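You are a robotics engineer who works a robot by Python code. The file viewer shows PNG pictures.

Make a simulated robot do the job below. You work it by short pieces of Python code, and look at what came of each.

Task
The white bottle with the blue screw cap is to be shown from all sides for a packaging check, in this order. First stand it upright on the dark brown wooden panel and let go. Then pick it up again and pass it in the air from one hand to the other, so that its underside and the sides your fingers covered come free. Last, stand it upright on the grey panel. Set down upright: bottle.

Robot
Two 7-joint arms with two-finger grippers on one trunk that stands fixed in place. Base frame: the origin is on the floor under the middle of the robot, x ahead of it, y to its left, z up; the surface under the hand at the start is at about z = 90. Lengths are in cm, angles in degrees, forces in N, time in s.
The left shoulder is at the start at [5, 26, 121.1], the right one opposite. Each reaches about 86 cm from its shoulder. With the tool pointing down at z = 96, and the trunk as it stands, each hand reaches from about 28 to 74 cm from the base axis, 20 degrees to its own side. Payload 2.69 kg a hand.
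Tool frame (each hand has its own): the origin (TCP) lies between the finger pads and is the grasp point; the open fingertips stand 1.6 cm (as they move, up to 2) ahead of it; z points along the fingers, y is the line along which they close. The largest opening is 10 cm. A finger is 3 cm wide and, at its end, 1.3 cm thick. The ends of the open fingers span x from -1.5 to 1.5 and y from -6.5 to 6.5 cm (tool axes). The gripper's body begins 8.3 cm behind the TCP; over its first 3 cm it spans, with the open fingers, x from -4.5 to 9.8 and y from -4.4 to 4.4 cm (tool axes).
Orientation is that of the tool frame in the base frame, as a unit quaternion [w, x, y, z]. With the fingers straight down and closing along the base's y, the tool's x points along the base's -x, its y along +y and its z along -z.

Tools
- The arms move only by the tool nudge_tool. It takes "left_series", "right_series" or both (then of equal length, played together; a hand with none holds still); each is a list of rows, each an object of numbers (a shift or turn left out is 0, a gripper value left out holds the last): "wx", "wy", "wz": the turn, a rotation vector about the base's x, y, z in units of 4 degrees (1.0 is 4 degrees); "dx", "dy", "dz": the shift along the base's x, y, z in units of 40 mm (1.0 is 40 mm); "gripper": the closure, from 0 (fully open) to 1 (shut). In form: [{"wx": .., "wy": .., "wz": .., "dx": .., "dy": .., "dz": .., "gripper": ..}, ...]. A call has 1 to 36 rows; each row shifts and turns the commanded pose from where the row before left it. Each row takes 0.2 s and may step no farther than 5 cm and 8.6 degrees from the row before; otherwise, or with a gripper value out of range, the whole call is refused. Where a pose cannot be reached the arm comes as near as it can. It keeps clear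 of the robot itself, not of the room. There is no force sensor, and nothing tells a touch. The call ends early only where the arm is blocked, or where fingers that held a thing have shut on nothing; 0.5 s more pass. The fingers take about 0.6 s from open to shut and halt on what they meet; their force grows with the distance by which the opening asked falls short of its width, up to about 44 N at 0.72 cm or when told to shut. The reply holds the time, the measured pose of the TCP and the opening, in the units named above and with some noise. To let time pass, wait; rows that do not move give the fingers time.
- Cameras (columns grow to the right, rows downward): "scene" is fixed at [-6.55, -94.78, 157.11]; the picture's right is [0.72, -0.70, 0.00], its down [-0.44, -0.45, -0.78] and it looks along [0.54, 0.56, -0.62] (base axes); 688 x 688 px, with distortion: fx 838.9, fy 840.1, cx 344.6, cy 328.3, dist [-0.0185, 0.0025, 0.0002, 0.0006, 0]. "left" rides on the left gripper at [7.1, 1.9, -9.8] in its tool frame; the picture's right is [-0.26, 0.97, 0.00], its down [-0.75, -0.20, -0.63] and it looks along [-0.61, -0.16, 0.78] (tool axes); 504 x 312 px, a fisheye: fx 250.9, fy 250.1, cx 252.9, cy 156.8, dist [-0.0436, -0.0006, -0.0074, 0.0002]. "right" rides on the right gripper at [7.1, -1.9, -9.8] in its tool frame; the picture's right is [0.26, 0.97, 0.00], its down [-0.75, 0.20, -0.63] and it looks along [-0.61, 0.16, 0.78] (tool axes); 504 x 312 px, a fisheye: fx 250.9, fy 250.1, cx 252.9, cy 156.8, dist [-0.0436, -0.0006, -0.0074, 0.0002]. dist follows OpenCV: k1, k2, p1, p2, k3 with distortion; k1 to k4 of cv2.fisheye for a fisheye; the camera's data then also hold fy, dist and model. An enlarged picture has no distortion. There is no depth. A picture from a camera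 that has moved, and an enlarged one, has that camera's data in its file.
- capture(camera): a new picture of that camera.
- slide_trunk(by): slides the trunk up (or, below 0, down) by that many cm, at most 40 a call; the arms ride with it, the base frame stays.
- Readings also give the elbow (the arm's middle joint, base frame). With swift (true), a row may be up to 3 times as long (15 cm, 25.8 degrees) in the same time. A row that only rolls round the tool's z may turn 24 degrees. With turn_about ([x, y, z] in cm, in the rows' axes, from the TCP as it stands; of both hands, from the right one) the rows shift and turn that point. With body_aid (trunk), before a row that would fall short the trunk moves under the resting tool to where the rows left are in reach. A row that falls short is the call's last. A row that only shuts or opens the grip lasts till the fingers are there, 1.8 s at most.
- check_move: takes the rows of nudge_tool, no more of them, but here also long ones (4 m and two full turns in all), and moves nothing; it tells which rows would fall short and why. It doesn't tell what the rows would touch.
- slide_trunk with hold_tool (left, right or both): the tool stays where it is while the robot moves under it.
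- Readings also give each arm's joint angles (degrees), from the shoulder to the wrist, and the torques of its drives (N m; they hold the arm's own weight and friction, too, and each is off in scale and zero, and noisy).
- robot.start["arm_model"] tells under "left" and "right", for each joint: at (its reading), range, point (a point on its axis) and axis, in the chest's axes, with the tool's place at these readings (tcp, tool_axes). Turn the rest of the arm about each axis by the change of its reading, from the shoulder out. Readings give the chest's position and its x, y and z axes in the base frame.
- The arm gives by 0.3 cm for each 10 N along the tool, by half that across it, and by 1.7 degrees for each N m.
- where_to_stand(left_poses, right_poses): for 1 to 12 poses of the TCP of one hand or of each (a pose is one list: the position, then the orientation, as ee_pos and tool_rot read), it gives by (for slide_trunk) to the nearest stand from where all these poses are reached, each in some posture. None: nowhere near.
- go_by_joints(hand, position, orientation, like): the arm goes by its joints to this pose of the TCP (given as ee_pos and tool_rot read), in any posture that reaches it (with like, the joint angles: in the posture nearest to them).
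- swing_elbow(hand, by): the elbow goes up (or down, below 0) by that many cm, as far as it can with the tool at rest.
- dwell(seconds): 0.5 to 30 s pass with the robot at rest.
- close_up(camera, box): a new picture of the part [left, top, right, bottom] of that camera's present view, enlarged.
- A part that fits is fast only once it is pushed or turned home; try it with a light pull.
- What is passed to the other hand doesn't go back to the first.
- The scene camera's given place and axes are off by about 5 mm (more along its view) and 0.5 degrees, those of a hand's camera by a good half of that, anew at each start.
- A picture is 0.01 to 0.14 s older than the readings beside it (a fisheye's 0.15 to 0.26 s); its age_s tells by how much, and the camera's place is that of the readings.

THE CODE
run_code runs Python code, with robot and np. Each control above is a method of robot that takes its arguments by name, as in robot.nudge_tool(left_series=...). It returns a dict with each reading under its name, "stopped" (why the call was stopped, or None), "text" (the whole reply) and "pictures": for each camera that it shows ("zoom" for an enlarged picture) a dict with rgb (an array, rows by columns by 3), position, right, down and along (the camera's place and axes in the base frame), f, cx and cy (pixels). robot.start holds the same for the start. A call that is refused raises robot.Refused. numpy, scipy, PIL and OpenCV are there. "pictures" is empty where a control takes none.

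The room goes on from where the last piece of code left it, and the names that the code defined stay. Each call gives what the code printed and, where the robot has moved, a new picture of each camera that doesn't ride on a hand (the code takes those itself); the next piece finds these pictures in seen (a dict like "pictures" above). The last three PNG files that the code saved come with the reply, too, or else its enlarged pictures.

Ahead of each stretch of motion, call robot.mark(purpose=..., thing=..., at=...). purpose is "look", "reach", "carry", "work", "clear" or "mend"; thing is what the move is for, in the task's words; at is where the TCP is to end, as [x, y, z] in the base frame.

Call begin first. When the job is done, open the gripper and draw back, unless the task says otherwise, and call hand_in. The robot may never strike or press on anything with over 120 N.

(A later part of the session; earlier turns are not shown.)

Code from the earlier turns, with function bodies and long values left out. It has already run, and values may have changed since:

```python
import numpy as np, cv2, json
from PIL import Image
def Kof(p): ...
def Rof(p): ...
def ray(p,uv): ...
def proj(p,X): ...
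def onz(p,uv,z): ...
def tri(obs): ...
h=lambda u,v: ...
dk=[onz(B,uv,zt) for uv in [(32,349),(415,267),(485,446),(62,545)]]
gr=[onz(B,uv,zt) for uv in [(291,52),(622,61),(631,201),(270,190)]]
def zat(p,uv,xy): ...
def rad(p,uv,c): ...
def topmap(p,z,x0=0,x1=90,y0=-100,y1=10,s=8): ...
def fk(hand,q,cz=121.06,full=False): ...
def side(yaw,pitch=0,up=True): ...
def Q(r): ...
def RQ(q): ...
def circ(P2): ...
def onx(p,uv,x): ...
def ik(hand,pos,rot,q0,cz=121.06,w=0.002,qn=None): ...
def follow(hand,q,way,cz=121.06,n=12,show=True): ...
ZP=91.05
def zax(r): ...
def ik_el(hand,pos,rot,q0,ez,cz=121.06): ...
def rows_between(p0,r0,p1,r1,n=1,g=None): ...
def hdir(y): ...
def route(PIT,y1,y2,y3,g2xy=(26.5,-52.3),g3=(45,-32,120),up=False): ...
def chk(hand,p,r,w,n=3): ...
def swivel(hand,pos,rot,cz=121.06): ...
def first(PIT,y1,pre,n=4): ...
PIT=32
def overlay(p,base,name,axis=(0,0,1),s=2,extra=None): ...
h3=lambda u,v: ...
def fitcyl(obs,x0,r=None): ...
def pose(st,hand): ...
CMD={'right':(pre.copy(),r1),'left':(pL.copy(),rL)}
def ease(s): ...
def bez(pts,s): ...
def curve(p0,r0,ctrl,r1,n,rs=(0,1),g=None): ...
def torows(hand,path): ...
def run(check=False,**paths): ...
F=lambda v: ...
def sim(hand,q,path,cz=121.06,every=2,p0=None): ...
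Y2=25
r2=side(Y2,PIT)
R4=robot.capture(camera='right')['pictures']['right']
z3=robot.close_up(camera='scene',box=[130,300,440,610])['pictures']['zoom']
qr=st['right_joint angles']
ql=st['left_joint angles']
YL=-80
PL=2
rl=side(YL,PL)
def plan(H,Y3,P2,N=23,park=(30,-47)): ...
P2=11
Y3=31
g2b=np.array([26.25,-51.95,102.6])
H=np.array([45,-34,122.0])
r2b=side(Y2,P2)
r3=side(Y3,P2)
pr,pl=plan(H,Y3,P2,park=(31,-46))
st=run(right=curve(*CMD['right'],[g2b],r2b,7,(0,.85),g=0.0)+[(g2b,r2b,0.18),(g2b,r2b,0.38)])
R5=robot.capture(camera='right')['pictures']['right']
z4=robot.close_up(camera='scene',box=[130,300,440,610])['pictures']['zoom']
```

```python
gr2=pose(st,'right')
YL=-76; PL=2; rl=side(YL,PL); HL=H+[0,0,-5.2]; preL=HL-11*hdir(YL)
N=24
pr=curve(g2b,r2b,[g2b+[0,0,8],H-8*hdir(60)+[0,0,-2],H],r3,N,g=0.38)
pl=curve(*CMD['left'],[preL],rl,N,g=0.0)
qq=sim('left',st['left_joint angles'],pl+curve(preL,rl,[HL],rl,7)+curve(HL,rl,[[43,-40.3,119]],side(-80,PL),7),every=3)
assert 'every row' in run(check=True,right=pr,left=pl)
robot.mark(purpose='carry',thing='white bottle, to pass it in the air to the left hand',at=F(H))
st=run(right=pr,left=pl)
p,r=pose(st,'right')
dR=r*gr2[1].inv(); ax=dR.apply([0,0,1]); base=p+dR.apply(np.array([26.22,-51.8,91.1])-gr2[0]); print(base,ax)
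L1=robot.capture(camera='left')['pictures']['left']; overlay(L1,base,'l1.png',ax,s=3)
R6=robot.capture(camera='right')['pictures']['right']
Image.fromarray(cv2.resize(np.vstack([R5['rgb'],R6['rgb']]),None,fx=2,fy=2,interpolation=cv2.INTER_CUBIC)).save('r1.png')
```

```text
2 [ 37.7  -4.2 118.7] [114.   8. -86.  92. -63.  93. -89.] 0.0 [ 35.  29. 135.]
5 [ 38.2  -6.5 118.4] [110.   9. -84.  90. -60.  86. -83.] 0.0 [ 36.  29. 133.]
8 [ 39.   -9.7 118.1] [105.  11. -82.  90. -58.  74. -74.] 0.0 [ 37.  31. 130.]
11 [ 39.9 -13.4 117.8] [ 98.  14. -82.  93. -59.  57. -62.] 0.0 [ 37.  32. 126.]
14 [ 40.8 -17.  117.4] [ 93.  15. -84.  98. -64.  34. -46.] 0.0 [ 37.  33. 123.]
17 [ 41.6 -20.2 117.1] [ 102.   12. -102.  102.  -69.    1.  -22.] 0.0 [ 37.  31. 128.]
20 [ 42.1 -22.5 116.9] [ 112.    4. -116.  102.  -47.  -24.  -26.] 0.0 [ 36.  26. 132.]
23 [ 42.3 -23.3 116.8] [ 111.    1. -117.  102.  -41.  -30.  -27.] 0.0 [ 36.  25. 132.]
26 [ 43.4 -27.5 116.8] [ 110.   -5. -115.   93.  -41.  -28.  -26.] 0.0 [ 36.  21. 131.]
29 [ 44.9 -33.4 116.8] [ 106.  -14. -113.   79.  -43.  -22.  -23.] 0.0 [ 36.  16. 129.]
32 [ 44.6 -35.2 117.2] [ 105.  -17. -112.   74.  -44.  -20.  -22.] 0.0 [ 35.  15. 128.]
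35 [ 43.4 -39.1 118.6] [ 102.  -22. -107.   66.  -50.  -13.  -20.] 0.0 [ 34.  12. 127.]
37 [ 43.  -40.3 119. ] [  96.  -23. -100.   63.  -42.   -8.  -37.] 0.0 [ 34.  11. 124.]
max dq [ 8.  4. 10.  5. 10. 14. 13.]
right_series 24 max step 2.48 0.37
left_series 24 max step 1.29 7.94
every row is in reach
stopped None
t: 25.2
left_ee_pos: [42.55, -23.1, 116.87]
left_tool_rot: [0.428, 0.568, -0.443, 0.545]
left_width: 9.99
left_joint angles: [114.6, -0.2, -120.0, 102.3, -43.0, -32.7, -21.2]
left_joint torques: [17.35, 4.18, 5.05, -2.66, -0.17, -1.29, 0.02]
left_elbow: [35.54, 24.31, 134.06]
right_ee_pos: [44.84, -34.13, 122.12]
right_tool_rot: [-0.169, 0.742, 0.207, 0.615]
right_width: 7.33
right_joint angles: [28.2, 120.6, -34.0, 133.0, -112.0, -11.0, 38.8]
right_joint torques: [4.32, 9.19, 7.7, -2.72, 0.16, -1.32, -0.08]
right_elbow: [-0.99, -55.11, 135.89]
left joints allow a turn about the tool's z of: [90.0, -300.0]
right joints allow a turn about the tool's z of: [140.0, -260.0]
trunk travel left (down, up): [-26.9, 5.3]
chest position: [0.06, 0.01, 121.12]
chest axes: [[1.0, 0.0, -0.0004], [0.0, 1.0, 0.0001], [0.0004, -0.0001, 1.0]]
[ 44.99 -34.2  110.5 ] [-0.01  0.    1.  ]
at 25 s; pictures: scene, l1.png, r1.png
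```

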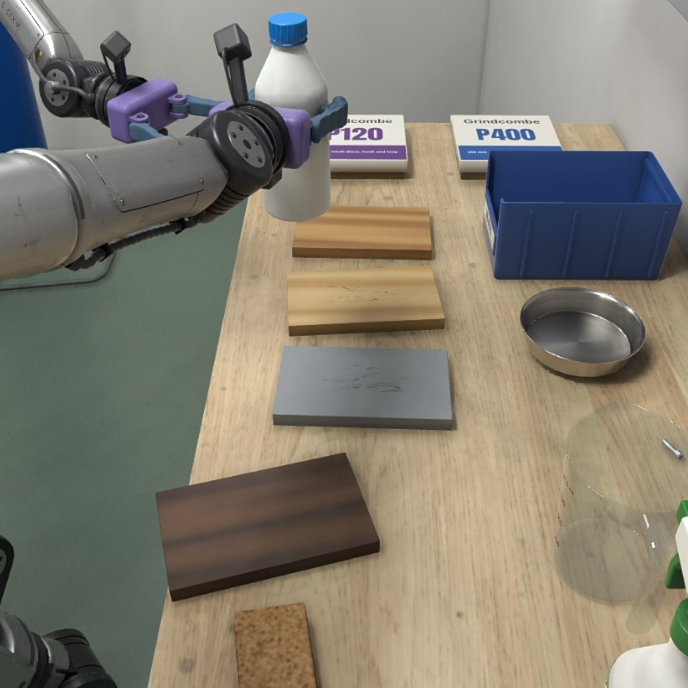

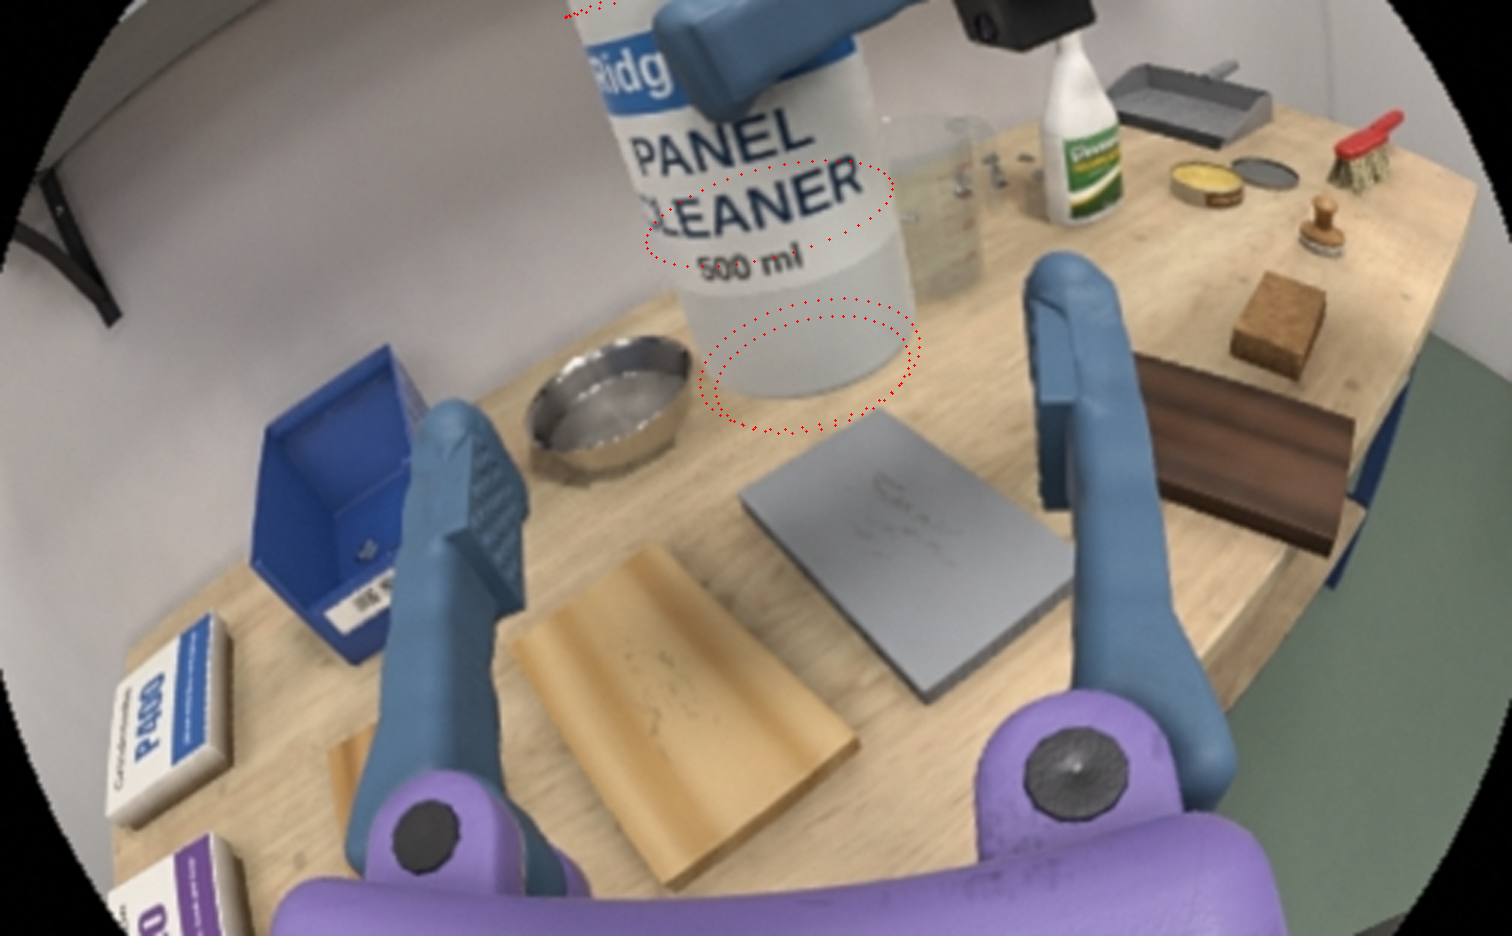

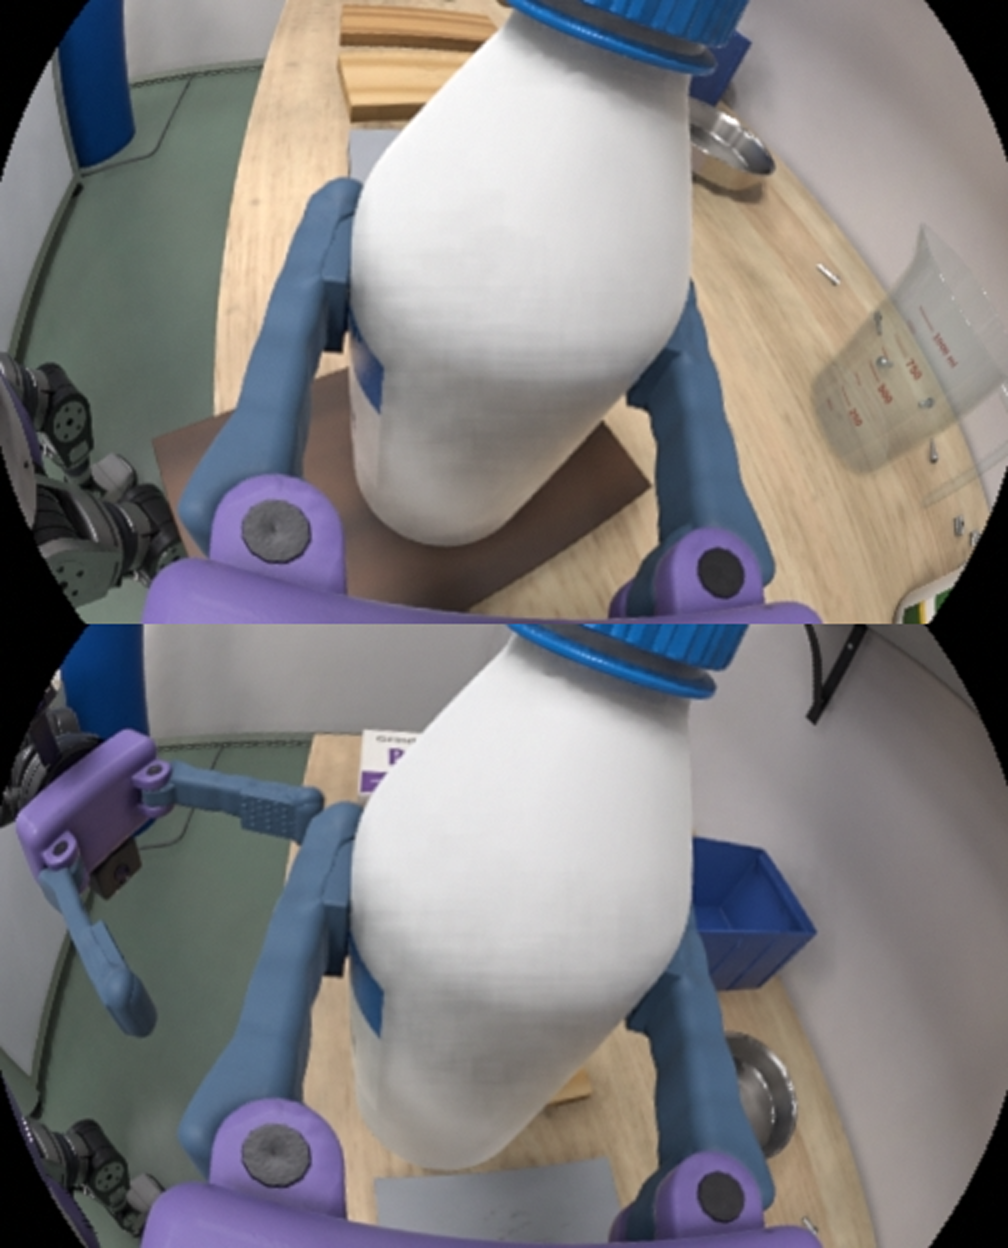

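```python
pl_,rl_=pose(st,'left'); pr_,rr_=pose(st,'right')
def hp(p,r,w): return p+r.apply([[sx*.85,sy*(w/2+.85),1.15] for sx in(-1,1) for sy in (-1,1)]+[[1.2,3.2,-7.1],[1.2,-3.2,-7.1]])
ex=np.vstack([hp(pl_,rl_,10),hp(pr_,rr_,7.35),gr,dk])
L1=robot.capture(camera='left')['pictures']['left']; overlay(L1,base,'l1.png',ax,s=3,extra=ex)
overlay(R6,base,'r1.png',ax,s=3,extra=ex)
z5=robot.close_up(camera='scene',box=[90,0,360,270])['pictures']['zoom']; overlay(z5,base,'z1.png',ax,extra=ex)
```

```text
at 25 s; pictures: l1.png, r1.png, z1.png
```

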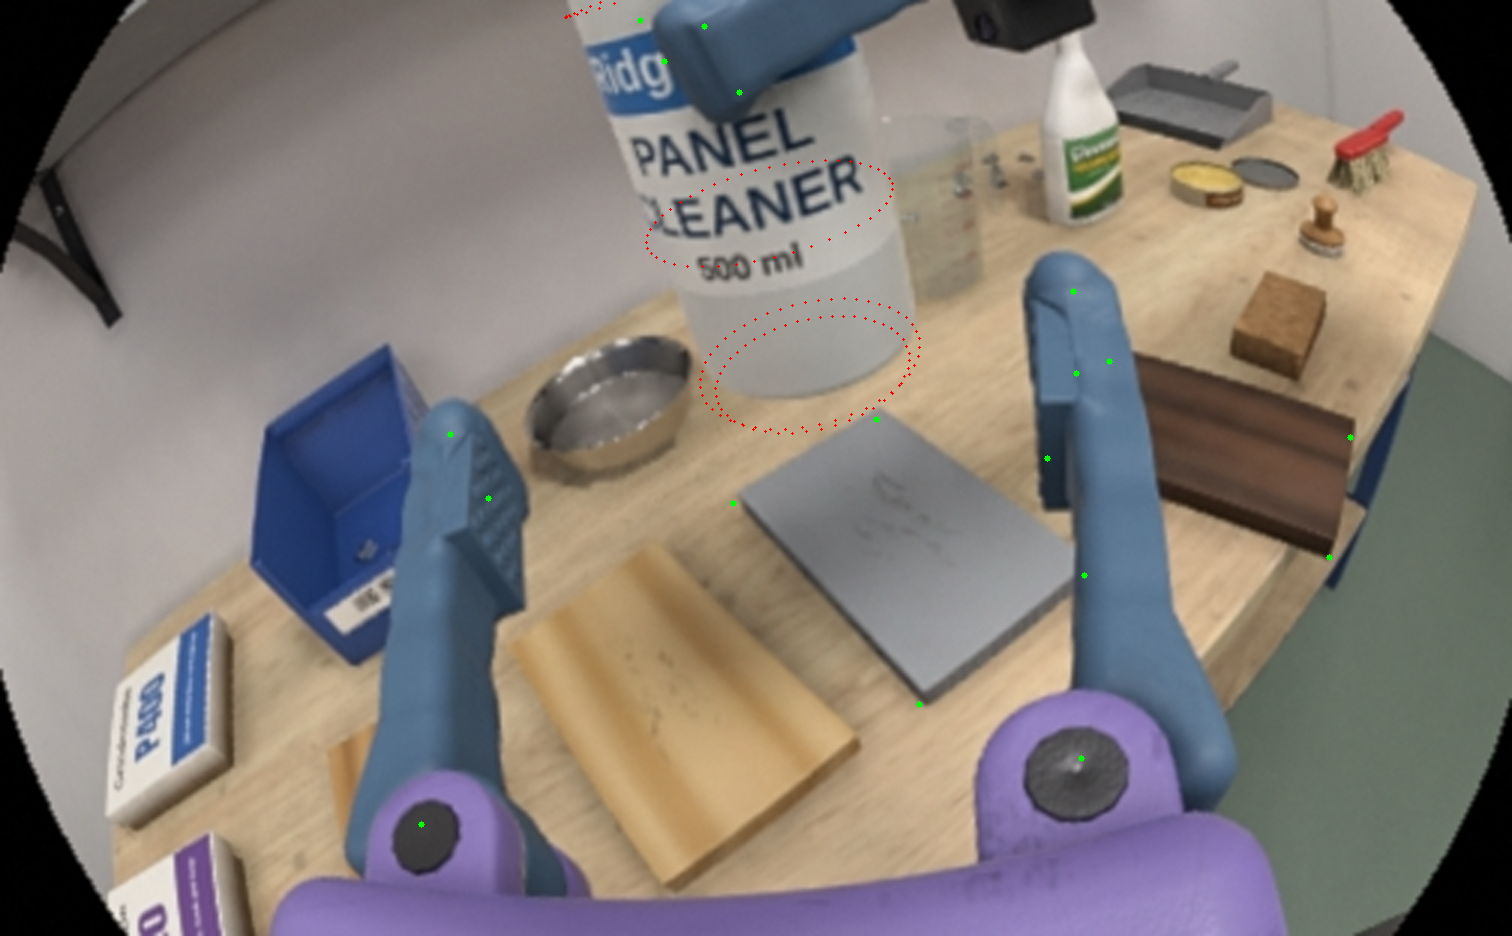

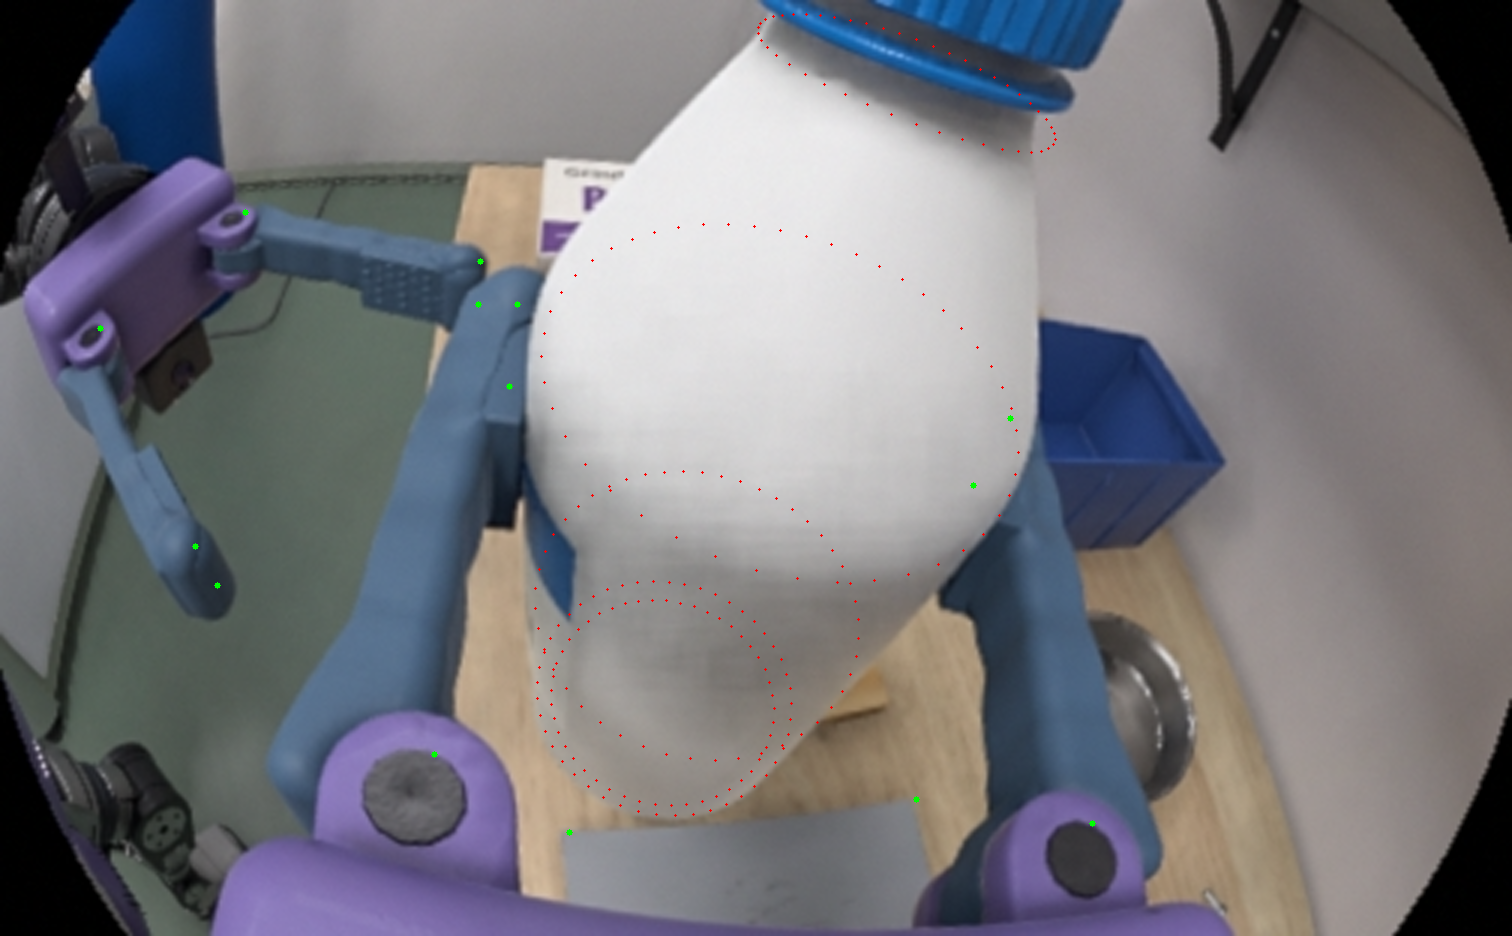

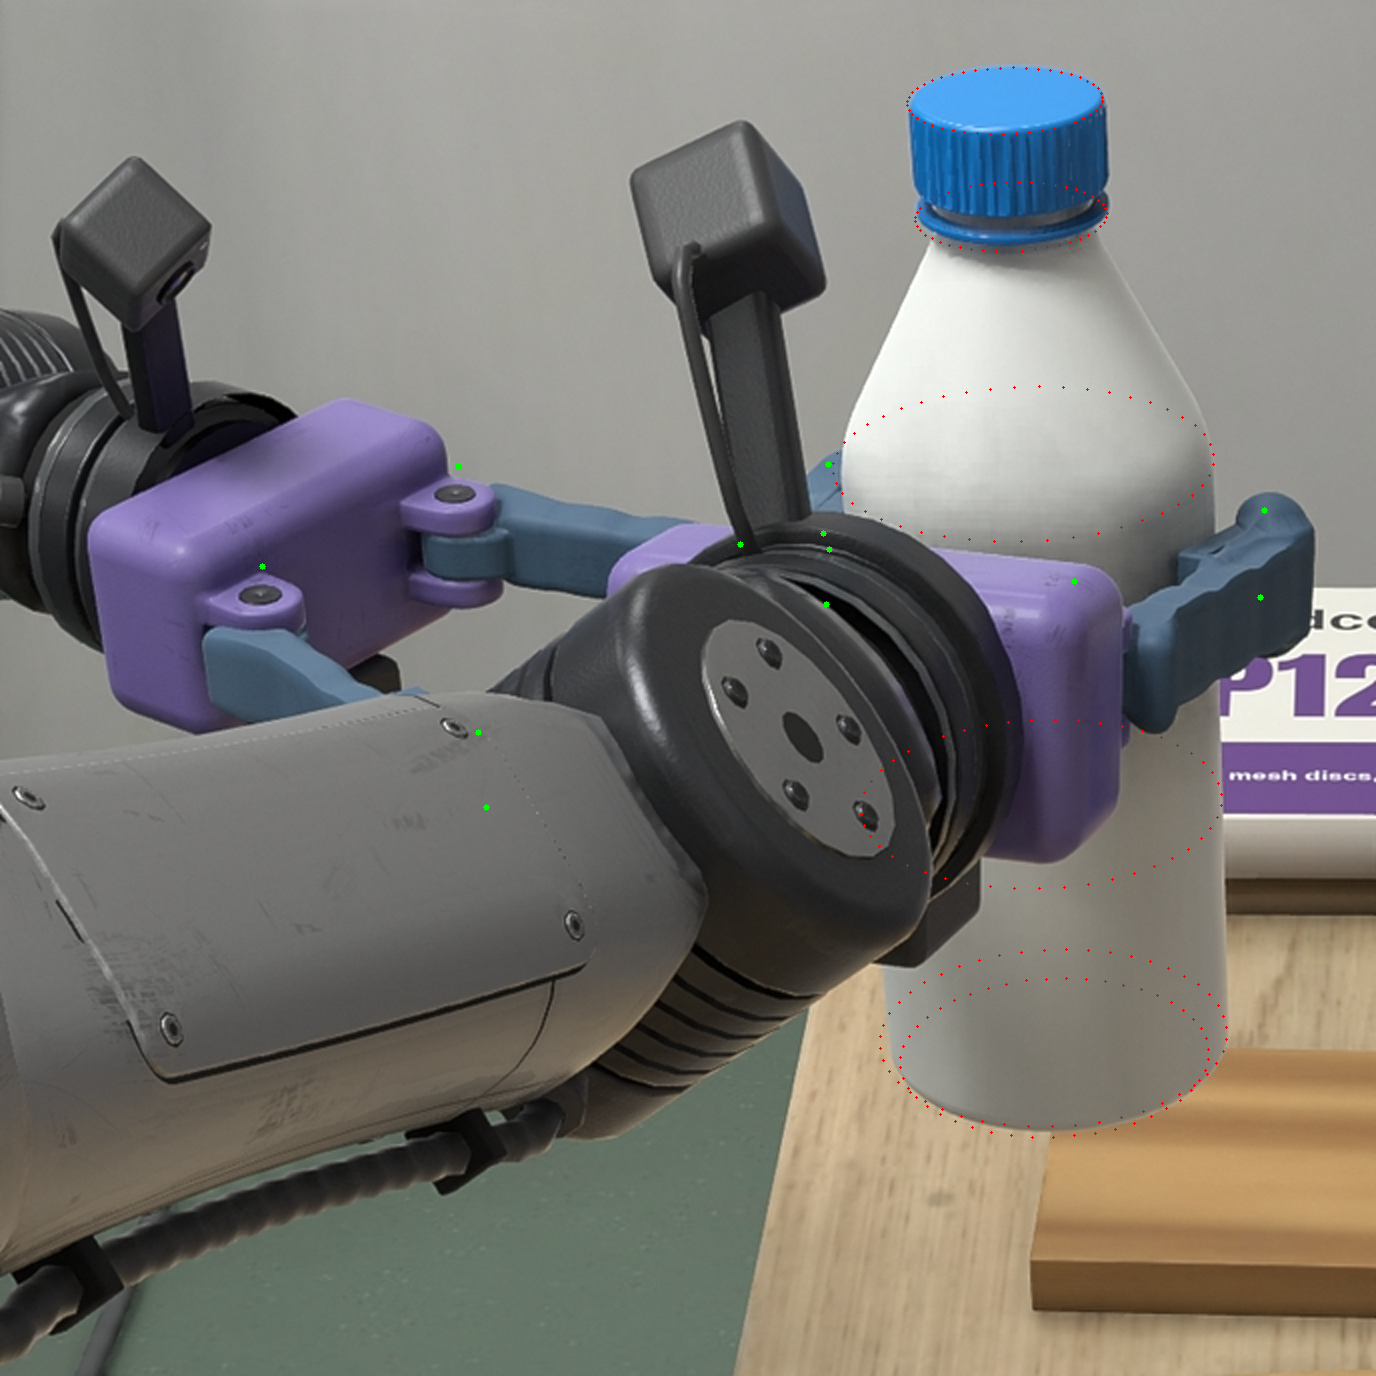

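```python
CMD['left']=(pl_.copy(),rl)
HL=np.array([44.97,-34.25,117.15])
pl=curve(*CMD['left'],[HL],rl,8,g=0.0)+[(HL,rl,0.18),(HL,rl,0.38)]
assert 'every row' in run(check=True,left=pl)
robot.mark(purpose='reach',thing='white bottle held in the air by the right hand',at=F(HL))
st=run(left=pl)
pl_,rl_=pose(st,'left'); pr_,rr_=pose(st,'right')
L2=robot.capture(camera='left')['pictures']['left']; overlay(L2,base,'l1.png',ax,s=2)
R7=robot.capture(camera='right')['pictures']['right']; overlay(R7,base,'r1.png',ax,s=2)
z6=robot.close_up(camera='scene',box=[90,0,360,270])['pictures']['zoom']; overlay(z6,base,'z1.png',ax)
```

```text
left_series 10 max step 2.1 0.0
every row is in reach
stopped None
t: 28.6
left_ee_pos: [44.82, -34.5, 116.91]
left_tool_rot: [0.428, 0.567, -0.444, 0.545]
left_width: 7.15
left_joint angles: [108.8, -17.2, -116.3, 76.4, -45.0, -23.5, -16.0]
left_joint torques: [16.76, 6.68, 5.2, -3.6, -0.24, -1.56, 0.07]
left_elbow: [34.19, 14.71, 130.11]
right_ee_pos: [44.89, -34.15, 122.13]
right_tool_rot: [-0.17, 0.742, 0.208, 0.615]
right_width: 7.33
right_joint angles: [28.2, 120.4, -33.9, 132.9, -112.0, -10.9, 38.7]
right_joint torques: [3.39, 9.72, 8.02, -2.22, 0.01, -1.79, 0.08]
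right_elbow: [-0.95, -55.15, 135.63]
left joints allow a turn about the tool's z of: [170.0, -280.0]
trunk travel left (down, up): [-26.9, 5.3]
chest position: [0.04, 0.01, 121.08]
chest axes: [[1.0, 0.0, -0.0002], [0.0, 1.0, 0.0002], [0.0002, -0.0002, 1.0]]
at 29 s; pictures: scene, l1.png, r1.png, z1.png
```

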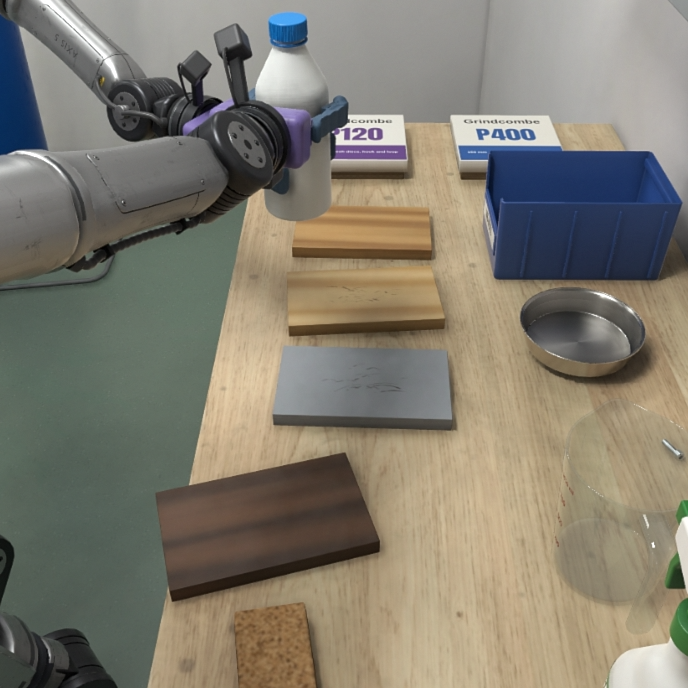

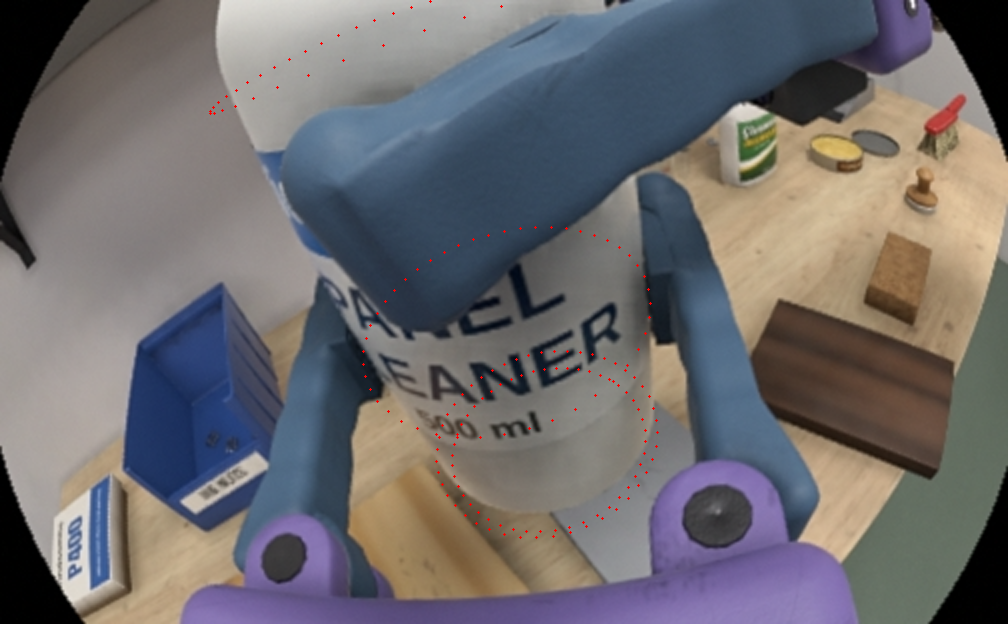

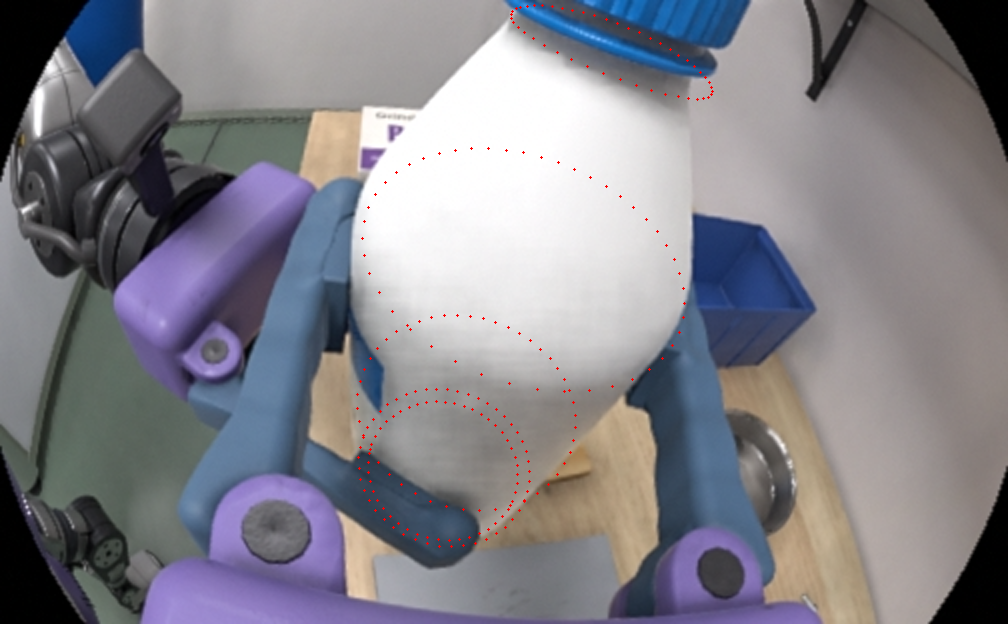

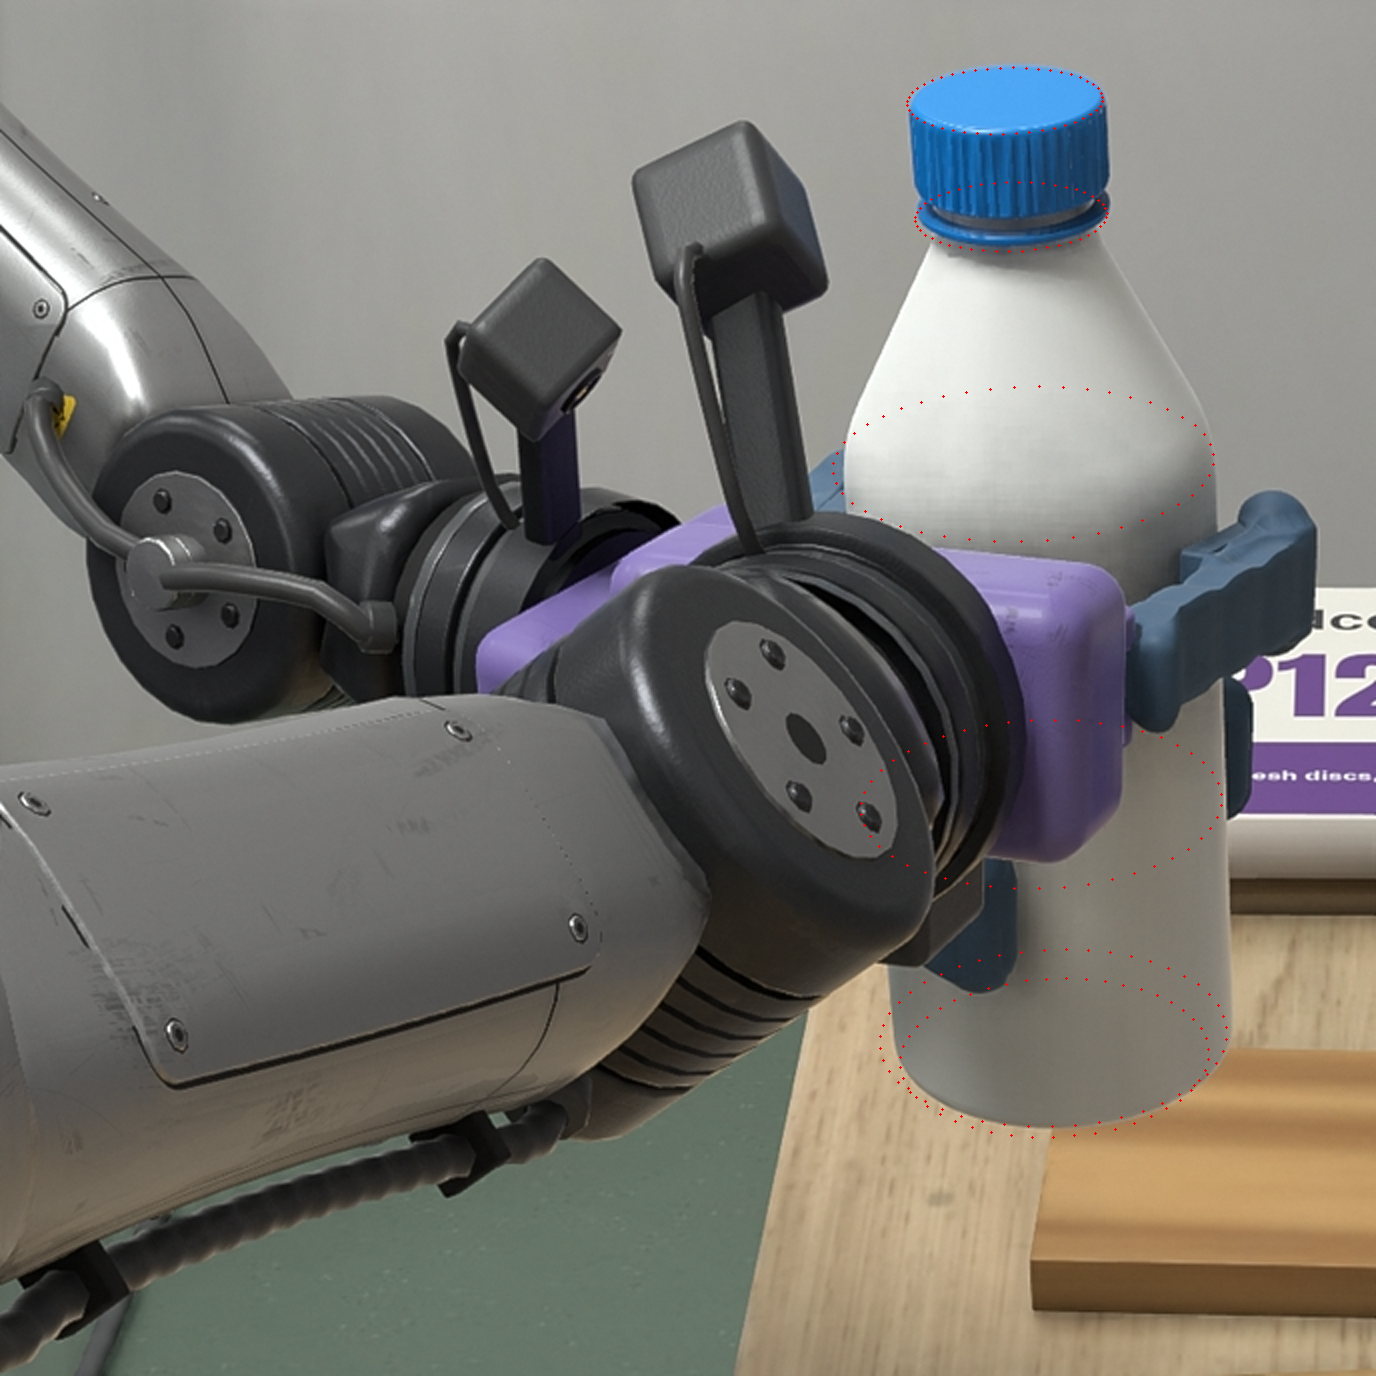

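```python
gl=pose(st,'left')
park=np.array([31,-46,123.0])
pr=[(H,r3,0.0)]+curve(H,r3,[H-12*hdir(Y3),park],r3,11,g=0.0)
sim('right',st['right_joint angles'],pr,every=3)
assert 'every row' in run(check=True,right=pr)
robot.mark(purpose='clear',thing='white bottle, passed to the left hand',at=F(park))
st=run(right=pr)
L3=robot.capture(camera='left')['pictures']['left']
Image.fromarray(cv2.resize(np.vstack([L2['rgb'],L3['rgb']]),None,fx=2,fy=2,interpolation=cv2.INTER_CUBIC)).save('l1.png')
R8=robot.capture(camera='right')['pictures']['right']; overlay(R8,base,'r1.png',ax,s=3,extra=np.vstack([gr,hp(*pose(st,'left'),7.15)]))
z7=robot.close_up(camera='scene',box=[90,0,360,270])['pictures']['zoom']; overlay(z7,base,'z1.png',ax)
```

```text
2 [ 43.3 -35.1 122. ] [  29.  126.  -38.  134. -114.  -17.   41.] 0.0 [ -3. -53. 138.]
5 [ 37.3 -39.3 122.2] [  33.  141.  -54.  135. -123.  -36.   48.] 0.0 [ -7. -48. 142.]
8 [ 32.6 -43.9 122.7] [  39.  147.  -65.  131. -136.  -47.   57.] 0.0 [-11. -46. 142.]
11 [ 31. -46. 123.] [  44.  147.  -69.  128. -144.  -49.   64.] 0.0 [-13. -46. 141.]
max dq [4. 5. 5. 2. 6. 7. 5.]
right_series 12 max step 2.61 0.0
every row is in reach
stopped None
t: 31.7
left_ee_pos: [44.91, -34.34, 116.89]
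left_tool_rot: [0.428, 0.568, -0.443, 0.546]
left_width: 7.15
left_joint angles: [108.7, -17.2, -116.2, 76.3, -45.0, -23.4, -15.9]
left_joint torques: [19.9, 5.58, 5.91, -3.49, -0.08, -2.37, 0.0]
left_elbow: [34.19, 14.71, 130.11]
right_ee_pos: [31.08, -46.18, 123.13]
right_tool_rot: [-0.172, 0.744, 0.207, 0.612]
right_width: 10.02
right_joint angles: [45.1, 146.8, -68.5, 127.5, -144.9, -49.0, 65.1]
right_joint torques: [-3.71, 7.77, 5.73, -3.19, 0.59, -0.5, -0.15]
right_elbow: [-13.25, -45.62, 140.47]
right joints allow a turn about the tool's z of: [100.0, -250.0]
trunk travel left (down, up): [-26.9, 5.3]
chest position: [0.06, -0.06, 121.0]
chest axes: [[1.0, 0.0, -0.0002], [0.0, 1.0, 0.0002], [0.0002, -0.0002, 1.0]]
at 32 s; pictures: scene, l1.png, r1.png, z1.png
```

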